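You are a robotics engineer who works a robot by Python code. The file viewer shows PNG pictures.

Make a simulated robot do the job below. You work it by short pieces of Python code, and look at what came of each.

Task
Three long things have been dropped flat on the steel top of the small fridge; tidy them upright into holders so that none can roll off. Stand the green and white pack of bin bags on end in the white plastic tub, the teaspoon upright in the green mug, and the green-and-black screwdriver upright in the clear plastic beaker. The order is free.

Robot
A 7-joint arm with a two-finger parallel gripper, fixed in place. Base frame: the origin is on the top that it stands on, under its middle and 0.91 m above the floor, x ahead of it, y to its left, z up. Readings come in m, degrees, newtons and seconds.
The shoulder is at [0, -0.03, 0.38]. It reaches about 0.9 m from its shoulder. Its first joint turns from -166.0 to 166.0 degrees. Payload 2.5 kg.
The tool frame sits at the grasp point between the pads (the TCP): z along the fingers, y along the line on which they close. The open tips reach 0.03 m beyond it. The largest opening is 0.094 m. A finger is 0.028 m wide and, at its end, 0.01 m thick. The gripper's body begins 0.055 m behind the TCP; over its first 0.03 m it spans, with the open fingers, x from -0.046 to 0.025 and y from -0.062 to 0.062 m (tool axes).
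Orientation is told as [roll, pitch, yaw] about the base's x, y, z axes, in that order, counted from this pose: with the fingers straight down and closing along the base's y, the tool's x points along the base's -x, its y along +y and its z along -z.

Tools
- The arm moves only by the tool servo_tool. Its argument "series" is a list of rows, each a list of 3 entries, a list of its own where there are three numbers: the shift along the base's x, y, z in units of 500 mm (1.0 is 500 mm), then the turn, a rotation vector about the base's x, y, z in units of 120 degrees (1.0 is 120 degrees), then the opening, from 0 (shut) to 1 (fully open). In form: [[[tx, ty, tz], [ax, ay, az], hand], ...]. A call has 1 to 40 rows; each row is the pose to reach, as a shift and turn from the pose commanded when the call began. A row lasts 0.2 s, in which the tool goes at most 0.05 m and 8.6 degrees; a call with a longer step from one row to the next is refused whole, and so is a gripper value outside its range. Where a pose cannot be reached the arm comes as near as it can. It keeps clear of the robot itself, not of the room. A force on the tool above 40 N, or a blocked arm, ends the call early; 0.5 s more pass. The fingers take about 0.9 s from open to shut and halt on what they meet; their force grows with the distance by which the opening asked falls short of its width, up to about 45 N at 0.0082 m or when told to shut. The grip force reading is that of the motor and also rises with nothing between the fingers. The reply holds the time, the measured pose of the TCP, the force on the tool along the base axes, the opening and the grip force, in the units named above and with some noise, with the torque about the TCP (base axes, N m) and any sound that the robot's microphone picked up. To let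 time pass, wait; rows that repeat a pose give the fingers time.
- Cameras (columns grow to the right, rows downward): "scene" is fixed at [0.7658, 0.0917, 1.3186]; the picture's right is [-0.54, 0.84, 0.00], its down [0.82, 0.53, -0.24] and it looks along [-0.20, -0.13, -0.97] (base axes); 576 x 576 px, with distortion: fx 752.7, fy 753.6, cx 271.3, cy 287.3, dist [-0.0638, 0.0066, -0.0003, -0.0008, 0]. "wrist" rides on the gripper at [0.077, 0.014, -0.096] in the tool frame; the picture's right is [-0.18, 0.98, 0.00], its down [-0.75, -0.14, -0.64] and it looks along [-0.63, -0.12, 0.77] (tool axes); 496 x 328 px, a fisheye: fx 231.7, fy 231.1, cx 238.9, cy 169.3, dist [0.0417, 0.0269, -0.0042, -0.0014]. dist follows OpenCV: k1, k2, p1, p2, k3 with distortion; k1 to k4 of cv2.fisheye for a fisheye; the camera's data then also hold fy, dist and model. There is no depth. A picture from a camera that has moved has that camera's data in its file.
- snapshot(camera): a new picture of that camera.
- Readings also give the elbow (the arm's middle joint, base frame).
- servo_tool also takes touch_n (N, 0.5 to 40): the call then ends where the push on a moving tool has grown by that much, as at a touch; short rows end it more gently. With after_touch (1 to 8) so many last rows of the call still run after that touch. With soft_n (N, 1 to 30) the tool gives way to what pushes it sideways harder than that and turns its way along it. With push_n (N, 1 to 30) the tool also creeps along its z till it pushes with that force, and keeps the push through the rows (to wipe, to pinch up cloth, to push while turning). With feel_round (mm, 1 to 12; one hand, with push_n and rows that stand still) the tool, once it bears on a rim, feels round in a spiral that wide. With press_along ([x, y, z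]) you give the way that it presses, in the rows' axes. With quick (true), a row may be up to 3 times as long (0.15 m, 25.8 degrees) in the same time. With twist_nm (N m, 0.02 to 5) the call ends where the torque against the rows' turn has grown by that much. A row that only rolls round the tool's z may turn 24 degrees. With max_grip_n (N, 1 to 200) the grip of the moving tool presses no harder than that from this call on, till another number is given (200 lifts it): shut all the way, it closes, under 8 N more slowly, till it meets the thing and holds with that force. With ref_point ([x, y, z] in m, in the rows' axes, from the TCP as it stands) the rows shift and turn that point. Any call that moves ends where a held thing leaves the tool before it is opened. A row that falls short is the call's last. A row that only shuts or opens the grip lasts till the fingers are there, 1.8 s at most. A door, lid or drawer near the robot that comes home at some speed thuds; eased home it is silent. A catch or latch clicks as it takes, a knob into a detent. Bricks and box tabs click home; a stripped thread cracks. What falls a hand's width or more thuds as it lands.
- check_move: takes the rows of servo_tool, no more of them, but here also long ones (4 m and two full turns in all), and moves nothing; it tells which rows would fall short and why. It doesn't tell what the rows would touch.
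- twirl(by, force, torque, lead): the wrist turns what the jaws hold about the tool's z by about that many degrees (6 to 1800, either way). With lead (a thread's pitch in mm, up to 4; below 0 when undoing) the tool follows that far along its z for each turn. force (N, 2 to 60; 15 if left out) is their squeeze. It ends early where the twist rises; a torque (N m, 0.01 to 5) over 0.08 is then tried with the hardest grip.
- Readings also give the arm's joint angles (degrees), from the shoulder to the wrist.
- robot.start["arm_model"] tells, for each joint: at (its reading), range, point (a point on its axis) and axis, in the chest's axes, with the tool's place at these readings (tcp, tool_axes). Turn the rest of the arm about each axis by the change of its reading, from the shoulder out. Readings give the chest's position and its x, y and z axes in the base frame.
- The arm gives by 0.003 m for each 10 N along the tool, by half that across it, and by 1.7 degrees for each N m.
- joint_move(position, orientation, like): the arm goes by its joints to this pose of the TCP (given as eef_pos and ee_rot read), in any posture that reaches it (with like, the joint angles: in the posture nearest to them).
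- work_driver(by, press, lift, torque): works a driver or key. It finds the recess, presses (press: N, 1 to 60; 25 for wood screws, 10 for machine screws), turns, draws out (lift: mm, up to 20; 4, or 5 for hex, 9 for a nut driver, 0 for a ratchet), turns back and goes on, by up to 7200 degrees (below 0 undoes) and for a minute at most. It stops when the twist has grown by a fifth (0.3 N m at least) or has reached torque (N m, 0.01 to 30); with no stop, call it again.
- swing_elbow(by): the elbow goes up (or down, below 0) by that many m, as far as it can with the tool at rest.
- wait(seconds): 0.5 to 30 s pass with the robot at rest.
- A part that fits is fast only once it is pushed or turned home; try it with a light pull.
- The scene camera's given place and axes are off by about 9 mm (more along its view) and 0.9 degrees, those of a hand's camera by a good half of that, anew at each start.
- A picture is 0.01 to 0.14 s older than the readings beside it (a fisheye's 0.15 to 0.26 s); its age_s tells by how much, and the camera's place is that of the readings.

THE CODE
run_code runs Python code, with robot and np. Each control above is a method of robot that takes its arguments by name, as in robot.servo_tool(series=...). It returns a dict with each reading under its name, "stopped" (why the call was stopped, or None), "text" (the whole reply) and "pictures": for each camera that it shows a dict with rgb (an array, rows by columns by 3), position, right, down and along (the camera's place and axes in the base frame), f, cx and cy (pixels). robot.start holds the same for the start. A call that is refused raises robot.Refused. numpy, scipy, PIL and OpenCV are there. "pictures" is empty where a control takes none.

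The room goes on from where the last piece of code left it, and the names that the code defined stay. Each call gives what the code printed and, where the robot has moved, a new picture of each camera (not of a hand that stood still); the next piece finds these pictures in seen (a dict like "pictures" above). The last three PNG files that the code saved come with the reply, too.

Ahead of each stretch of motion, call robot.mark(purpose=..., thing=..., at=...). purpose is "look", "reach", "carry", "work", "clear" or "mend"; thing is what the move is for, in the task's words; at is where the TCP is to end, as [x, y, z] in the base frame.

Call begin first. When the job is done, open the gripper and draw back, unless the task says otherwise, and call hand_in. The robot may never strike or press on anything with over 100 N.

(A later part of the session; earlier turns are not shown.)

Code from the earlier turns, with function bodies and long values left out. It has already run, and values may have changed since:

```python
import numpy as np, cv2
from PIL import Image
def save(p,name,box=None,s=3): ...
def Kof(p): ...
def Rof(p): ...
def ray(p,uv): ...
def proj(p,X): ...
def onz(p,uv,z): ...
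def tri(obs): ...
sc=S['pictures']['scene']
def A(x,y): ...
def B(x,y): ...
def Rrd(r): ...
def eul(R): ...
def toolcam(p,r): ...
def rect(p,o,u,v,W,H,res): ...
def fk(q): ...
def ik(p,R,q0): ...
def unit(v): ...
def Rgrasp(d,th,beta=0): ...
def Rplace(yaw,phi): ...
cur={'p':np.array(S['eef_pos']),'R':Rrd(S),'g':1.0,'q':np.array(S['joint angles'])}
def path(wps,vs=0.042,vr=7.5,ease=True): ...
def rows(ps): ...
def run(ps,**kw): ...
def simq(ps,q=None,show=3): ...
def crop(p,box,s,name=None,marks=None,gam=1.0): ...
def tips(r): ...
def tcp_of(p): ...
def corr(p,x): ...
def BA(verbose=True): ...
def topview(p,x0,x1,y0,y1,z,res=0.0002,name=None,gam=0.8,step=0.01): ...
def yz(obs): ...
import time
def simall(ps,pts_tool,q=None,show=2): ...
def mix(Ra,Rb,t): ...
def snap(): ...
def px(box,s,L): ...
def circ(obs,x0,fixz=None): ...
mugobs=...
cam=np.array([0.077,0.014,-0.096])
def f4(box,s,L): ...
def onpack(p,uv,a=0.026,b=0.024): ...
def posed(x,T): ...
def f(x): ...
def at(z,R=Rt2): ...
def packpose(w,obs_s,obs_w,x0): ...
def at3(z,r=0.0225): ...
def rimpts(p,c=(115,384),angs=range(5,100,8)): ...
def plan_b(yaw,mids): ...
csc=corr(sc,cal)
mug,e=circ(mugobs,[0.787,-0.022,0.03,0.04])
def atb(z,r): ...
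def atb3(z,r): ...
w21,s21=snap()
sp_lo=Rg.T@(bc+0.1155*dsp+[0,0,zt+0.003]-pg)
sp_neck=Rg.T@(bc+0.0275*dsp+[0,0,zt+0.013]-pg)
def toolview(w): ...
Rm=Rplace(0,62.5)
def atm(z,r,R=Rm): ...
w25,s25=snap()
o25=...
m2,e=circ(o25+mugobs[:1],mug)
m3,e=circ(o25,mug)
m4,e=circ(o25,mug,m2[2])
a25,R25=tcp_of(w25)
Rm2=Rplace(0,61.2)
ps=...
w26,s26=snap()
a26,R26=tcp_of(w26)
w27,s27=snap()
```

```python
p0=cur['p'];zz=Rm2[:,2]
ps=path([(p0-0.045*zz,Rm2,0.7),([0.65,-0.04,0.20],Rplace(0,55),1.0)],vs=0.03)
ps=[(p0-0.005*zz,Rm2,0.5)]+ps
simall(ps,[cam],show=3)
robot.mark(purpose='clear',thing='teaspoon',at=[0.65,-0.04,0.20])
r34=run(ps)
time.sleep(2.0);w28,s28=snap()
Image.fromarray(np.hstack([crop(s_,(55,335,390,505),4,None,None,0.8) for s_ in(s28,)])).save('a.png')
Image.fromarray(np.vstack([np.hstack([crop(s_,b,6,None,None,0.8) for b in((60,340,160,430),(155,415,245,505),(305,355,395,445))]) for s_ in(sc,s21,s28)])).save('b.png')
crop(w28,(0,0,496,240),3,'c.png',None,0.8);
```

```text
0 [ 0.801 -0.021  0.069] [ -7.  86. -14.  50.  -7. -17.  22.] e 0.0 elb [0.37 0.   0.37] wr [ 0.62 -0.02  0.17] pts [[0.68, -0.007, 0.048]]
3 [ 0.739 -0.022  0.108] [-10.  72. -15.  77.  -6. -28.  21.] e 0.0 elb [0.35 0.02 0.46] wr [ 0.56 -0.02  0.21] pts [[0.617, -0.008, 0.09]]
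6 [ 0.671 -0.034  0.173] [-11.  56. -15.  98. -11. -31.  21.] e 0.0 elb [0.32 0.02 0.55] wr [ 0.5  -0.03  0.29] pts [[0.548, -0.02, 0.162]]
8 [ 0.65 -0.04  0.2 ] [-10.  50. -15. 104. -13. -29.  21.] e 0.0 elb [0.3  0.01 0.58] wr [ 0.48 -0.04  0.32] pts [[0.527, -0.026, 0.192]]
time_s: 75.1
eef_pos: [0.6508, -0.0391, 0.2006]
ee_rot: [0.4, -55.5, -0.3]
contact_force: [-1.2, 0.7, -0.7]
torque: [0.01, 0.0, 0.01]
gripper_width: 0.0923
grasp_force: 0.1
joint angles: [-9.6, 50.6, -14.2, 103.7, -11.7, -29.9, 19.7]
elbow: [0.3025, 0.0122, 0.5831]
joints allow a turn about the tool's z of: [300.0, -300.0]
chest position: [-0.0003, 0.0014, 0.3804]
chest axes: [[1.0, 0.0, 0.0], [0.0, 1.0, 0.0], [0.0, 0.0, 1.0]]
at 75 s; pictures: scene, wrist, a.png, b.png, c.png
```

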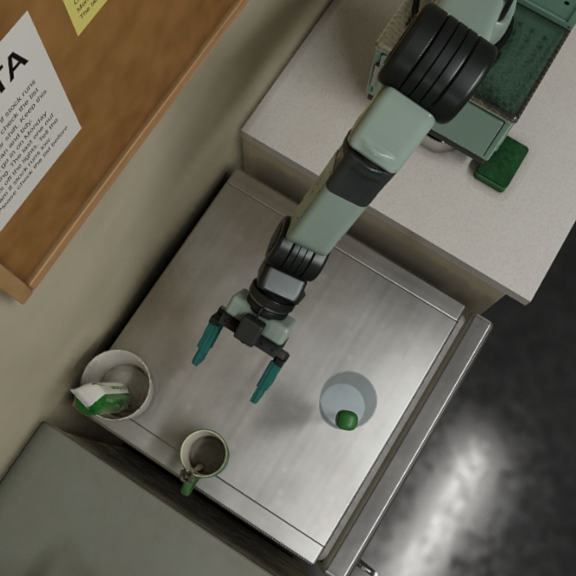

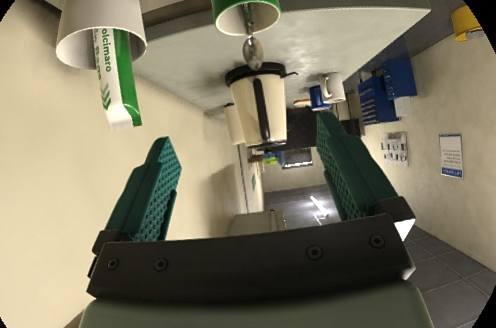

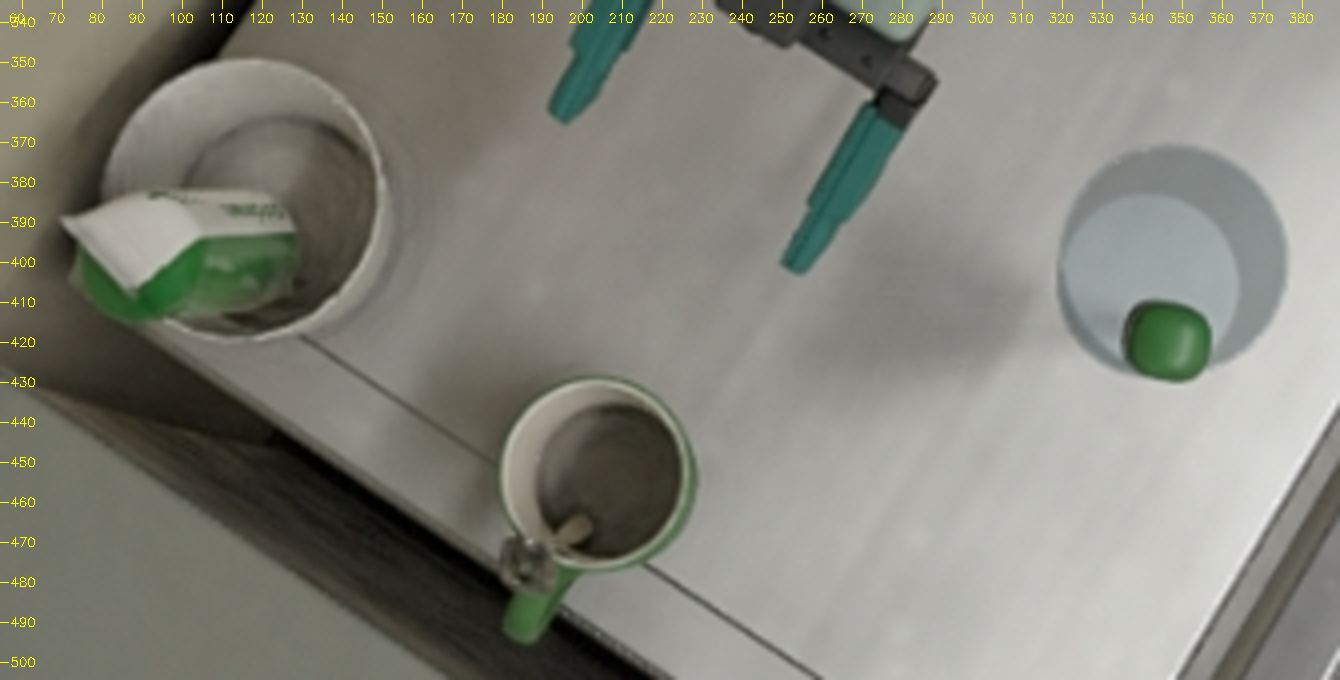

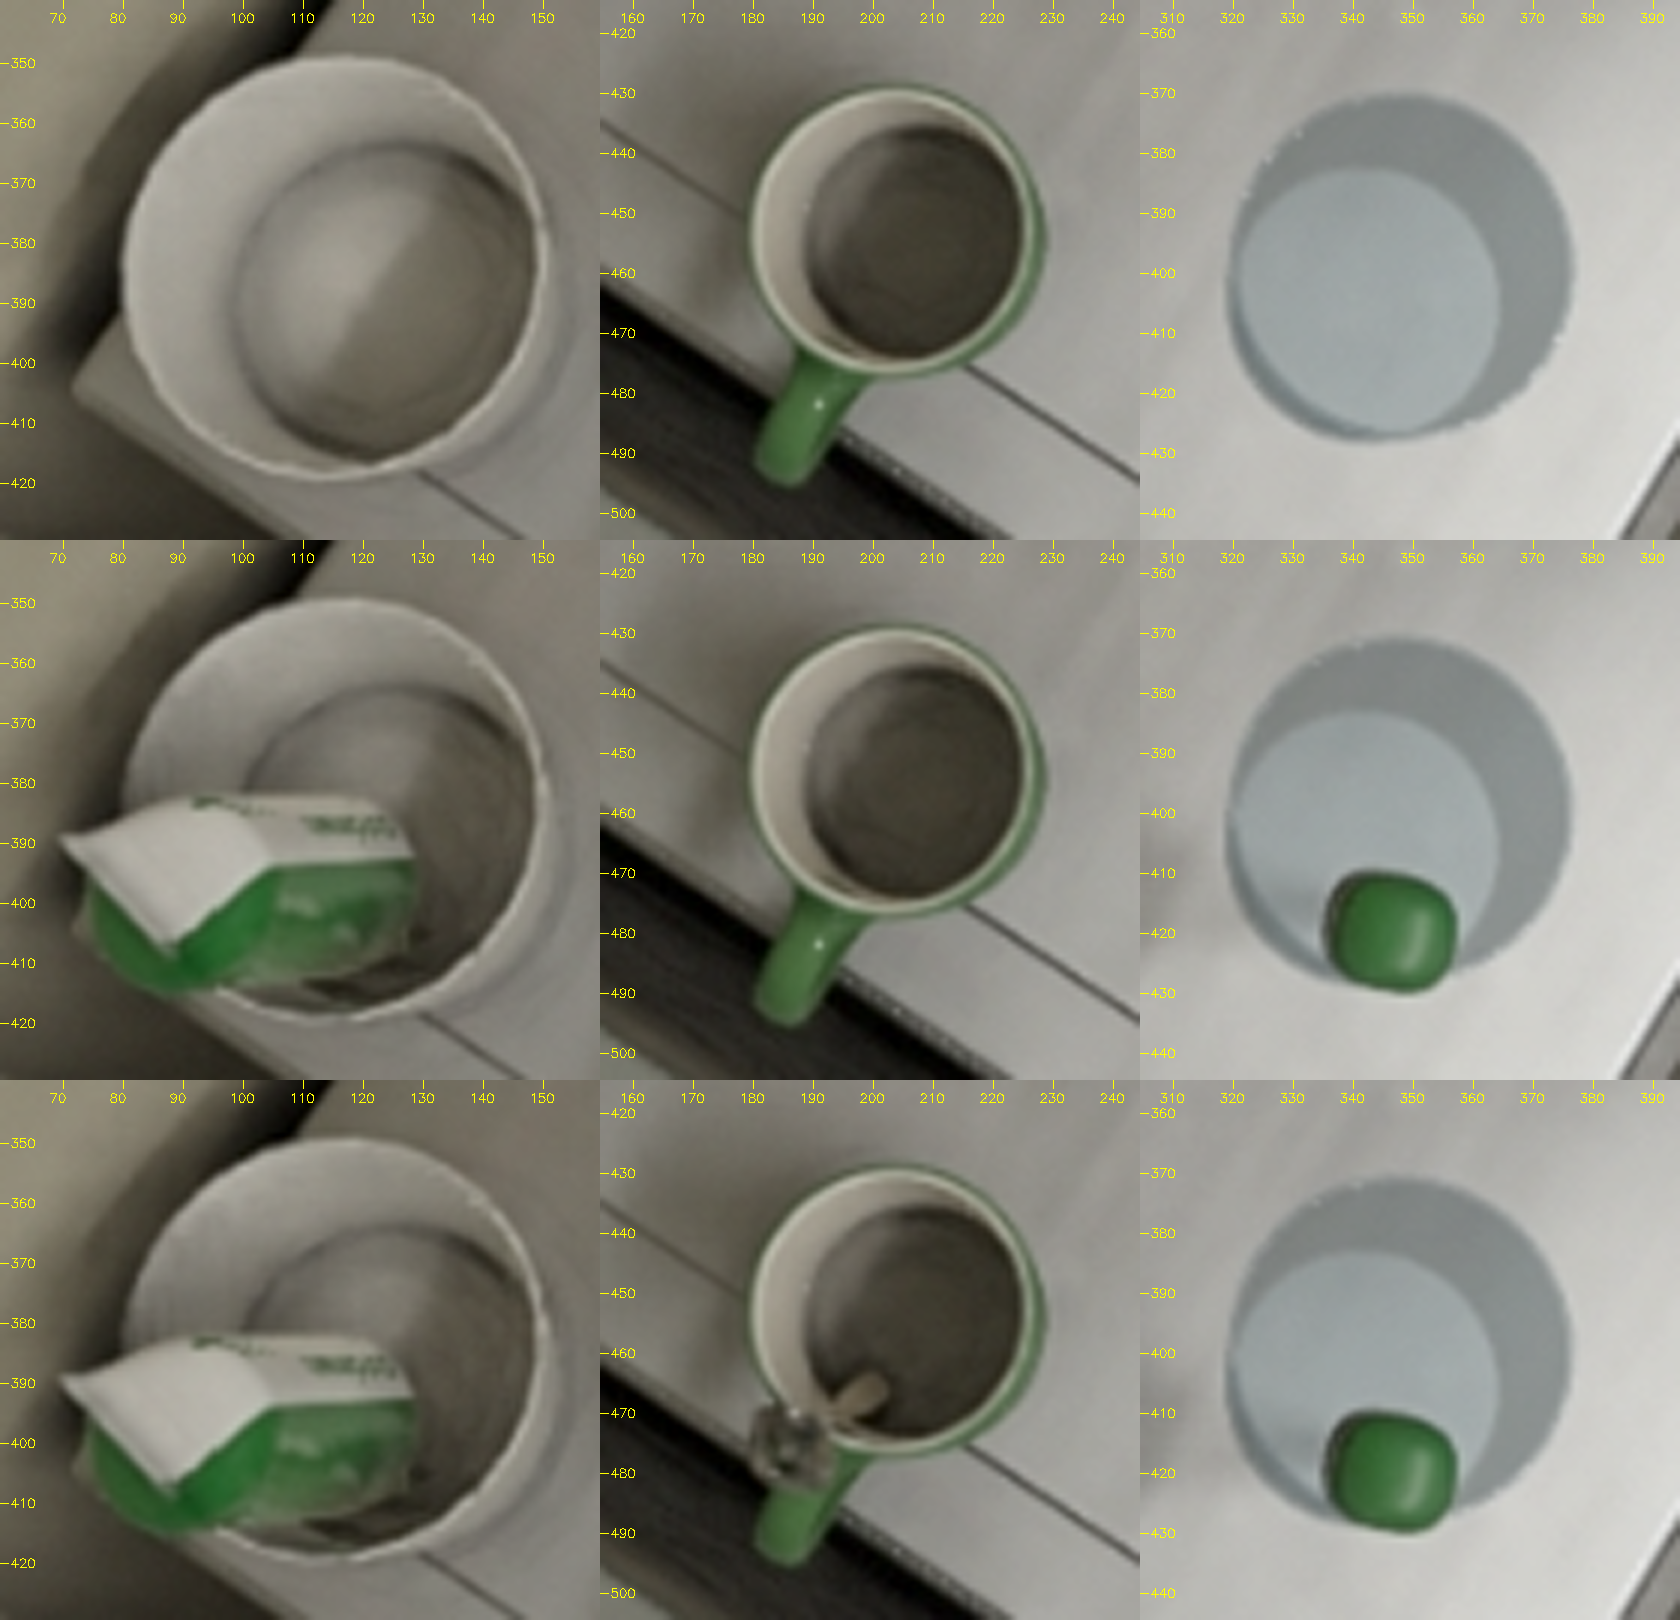

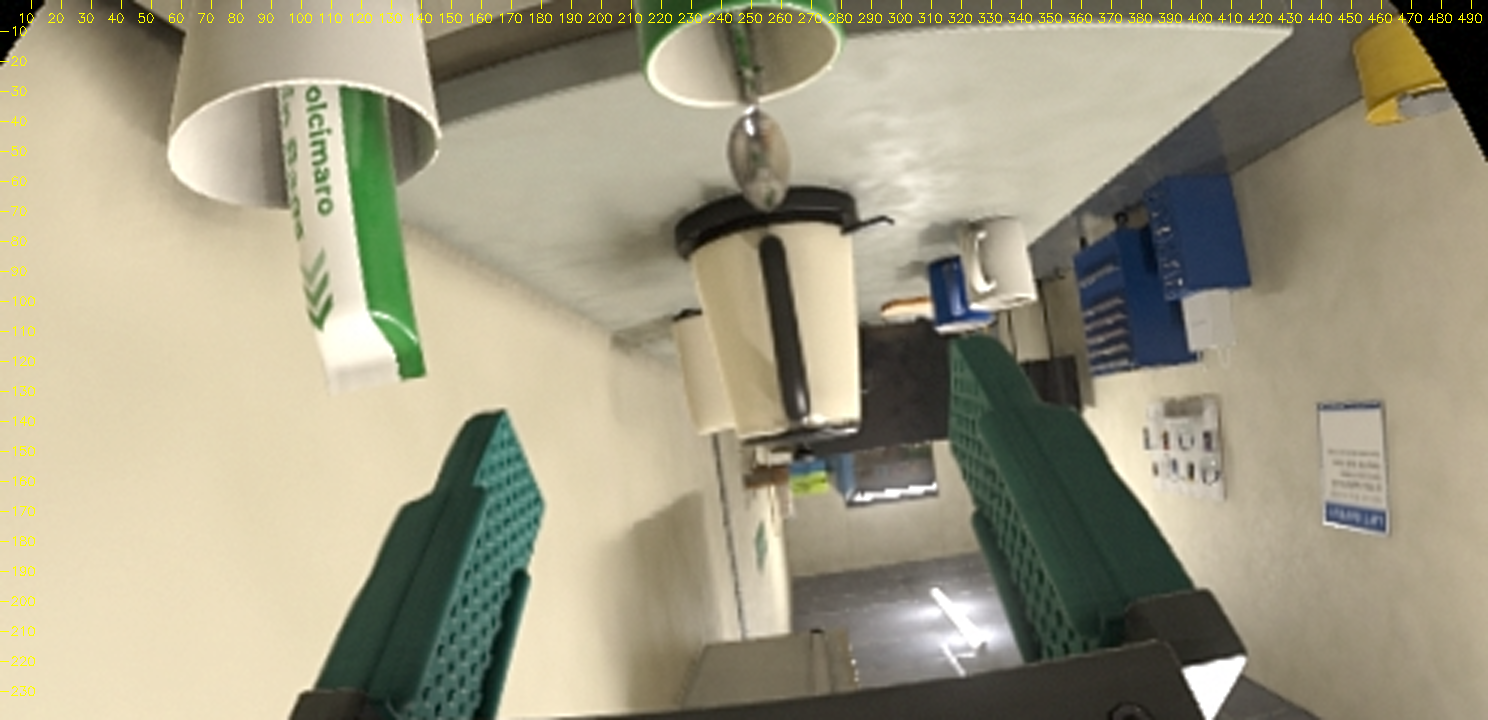

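Request:
hand_in()

```text
Handed in.
```

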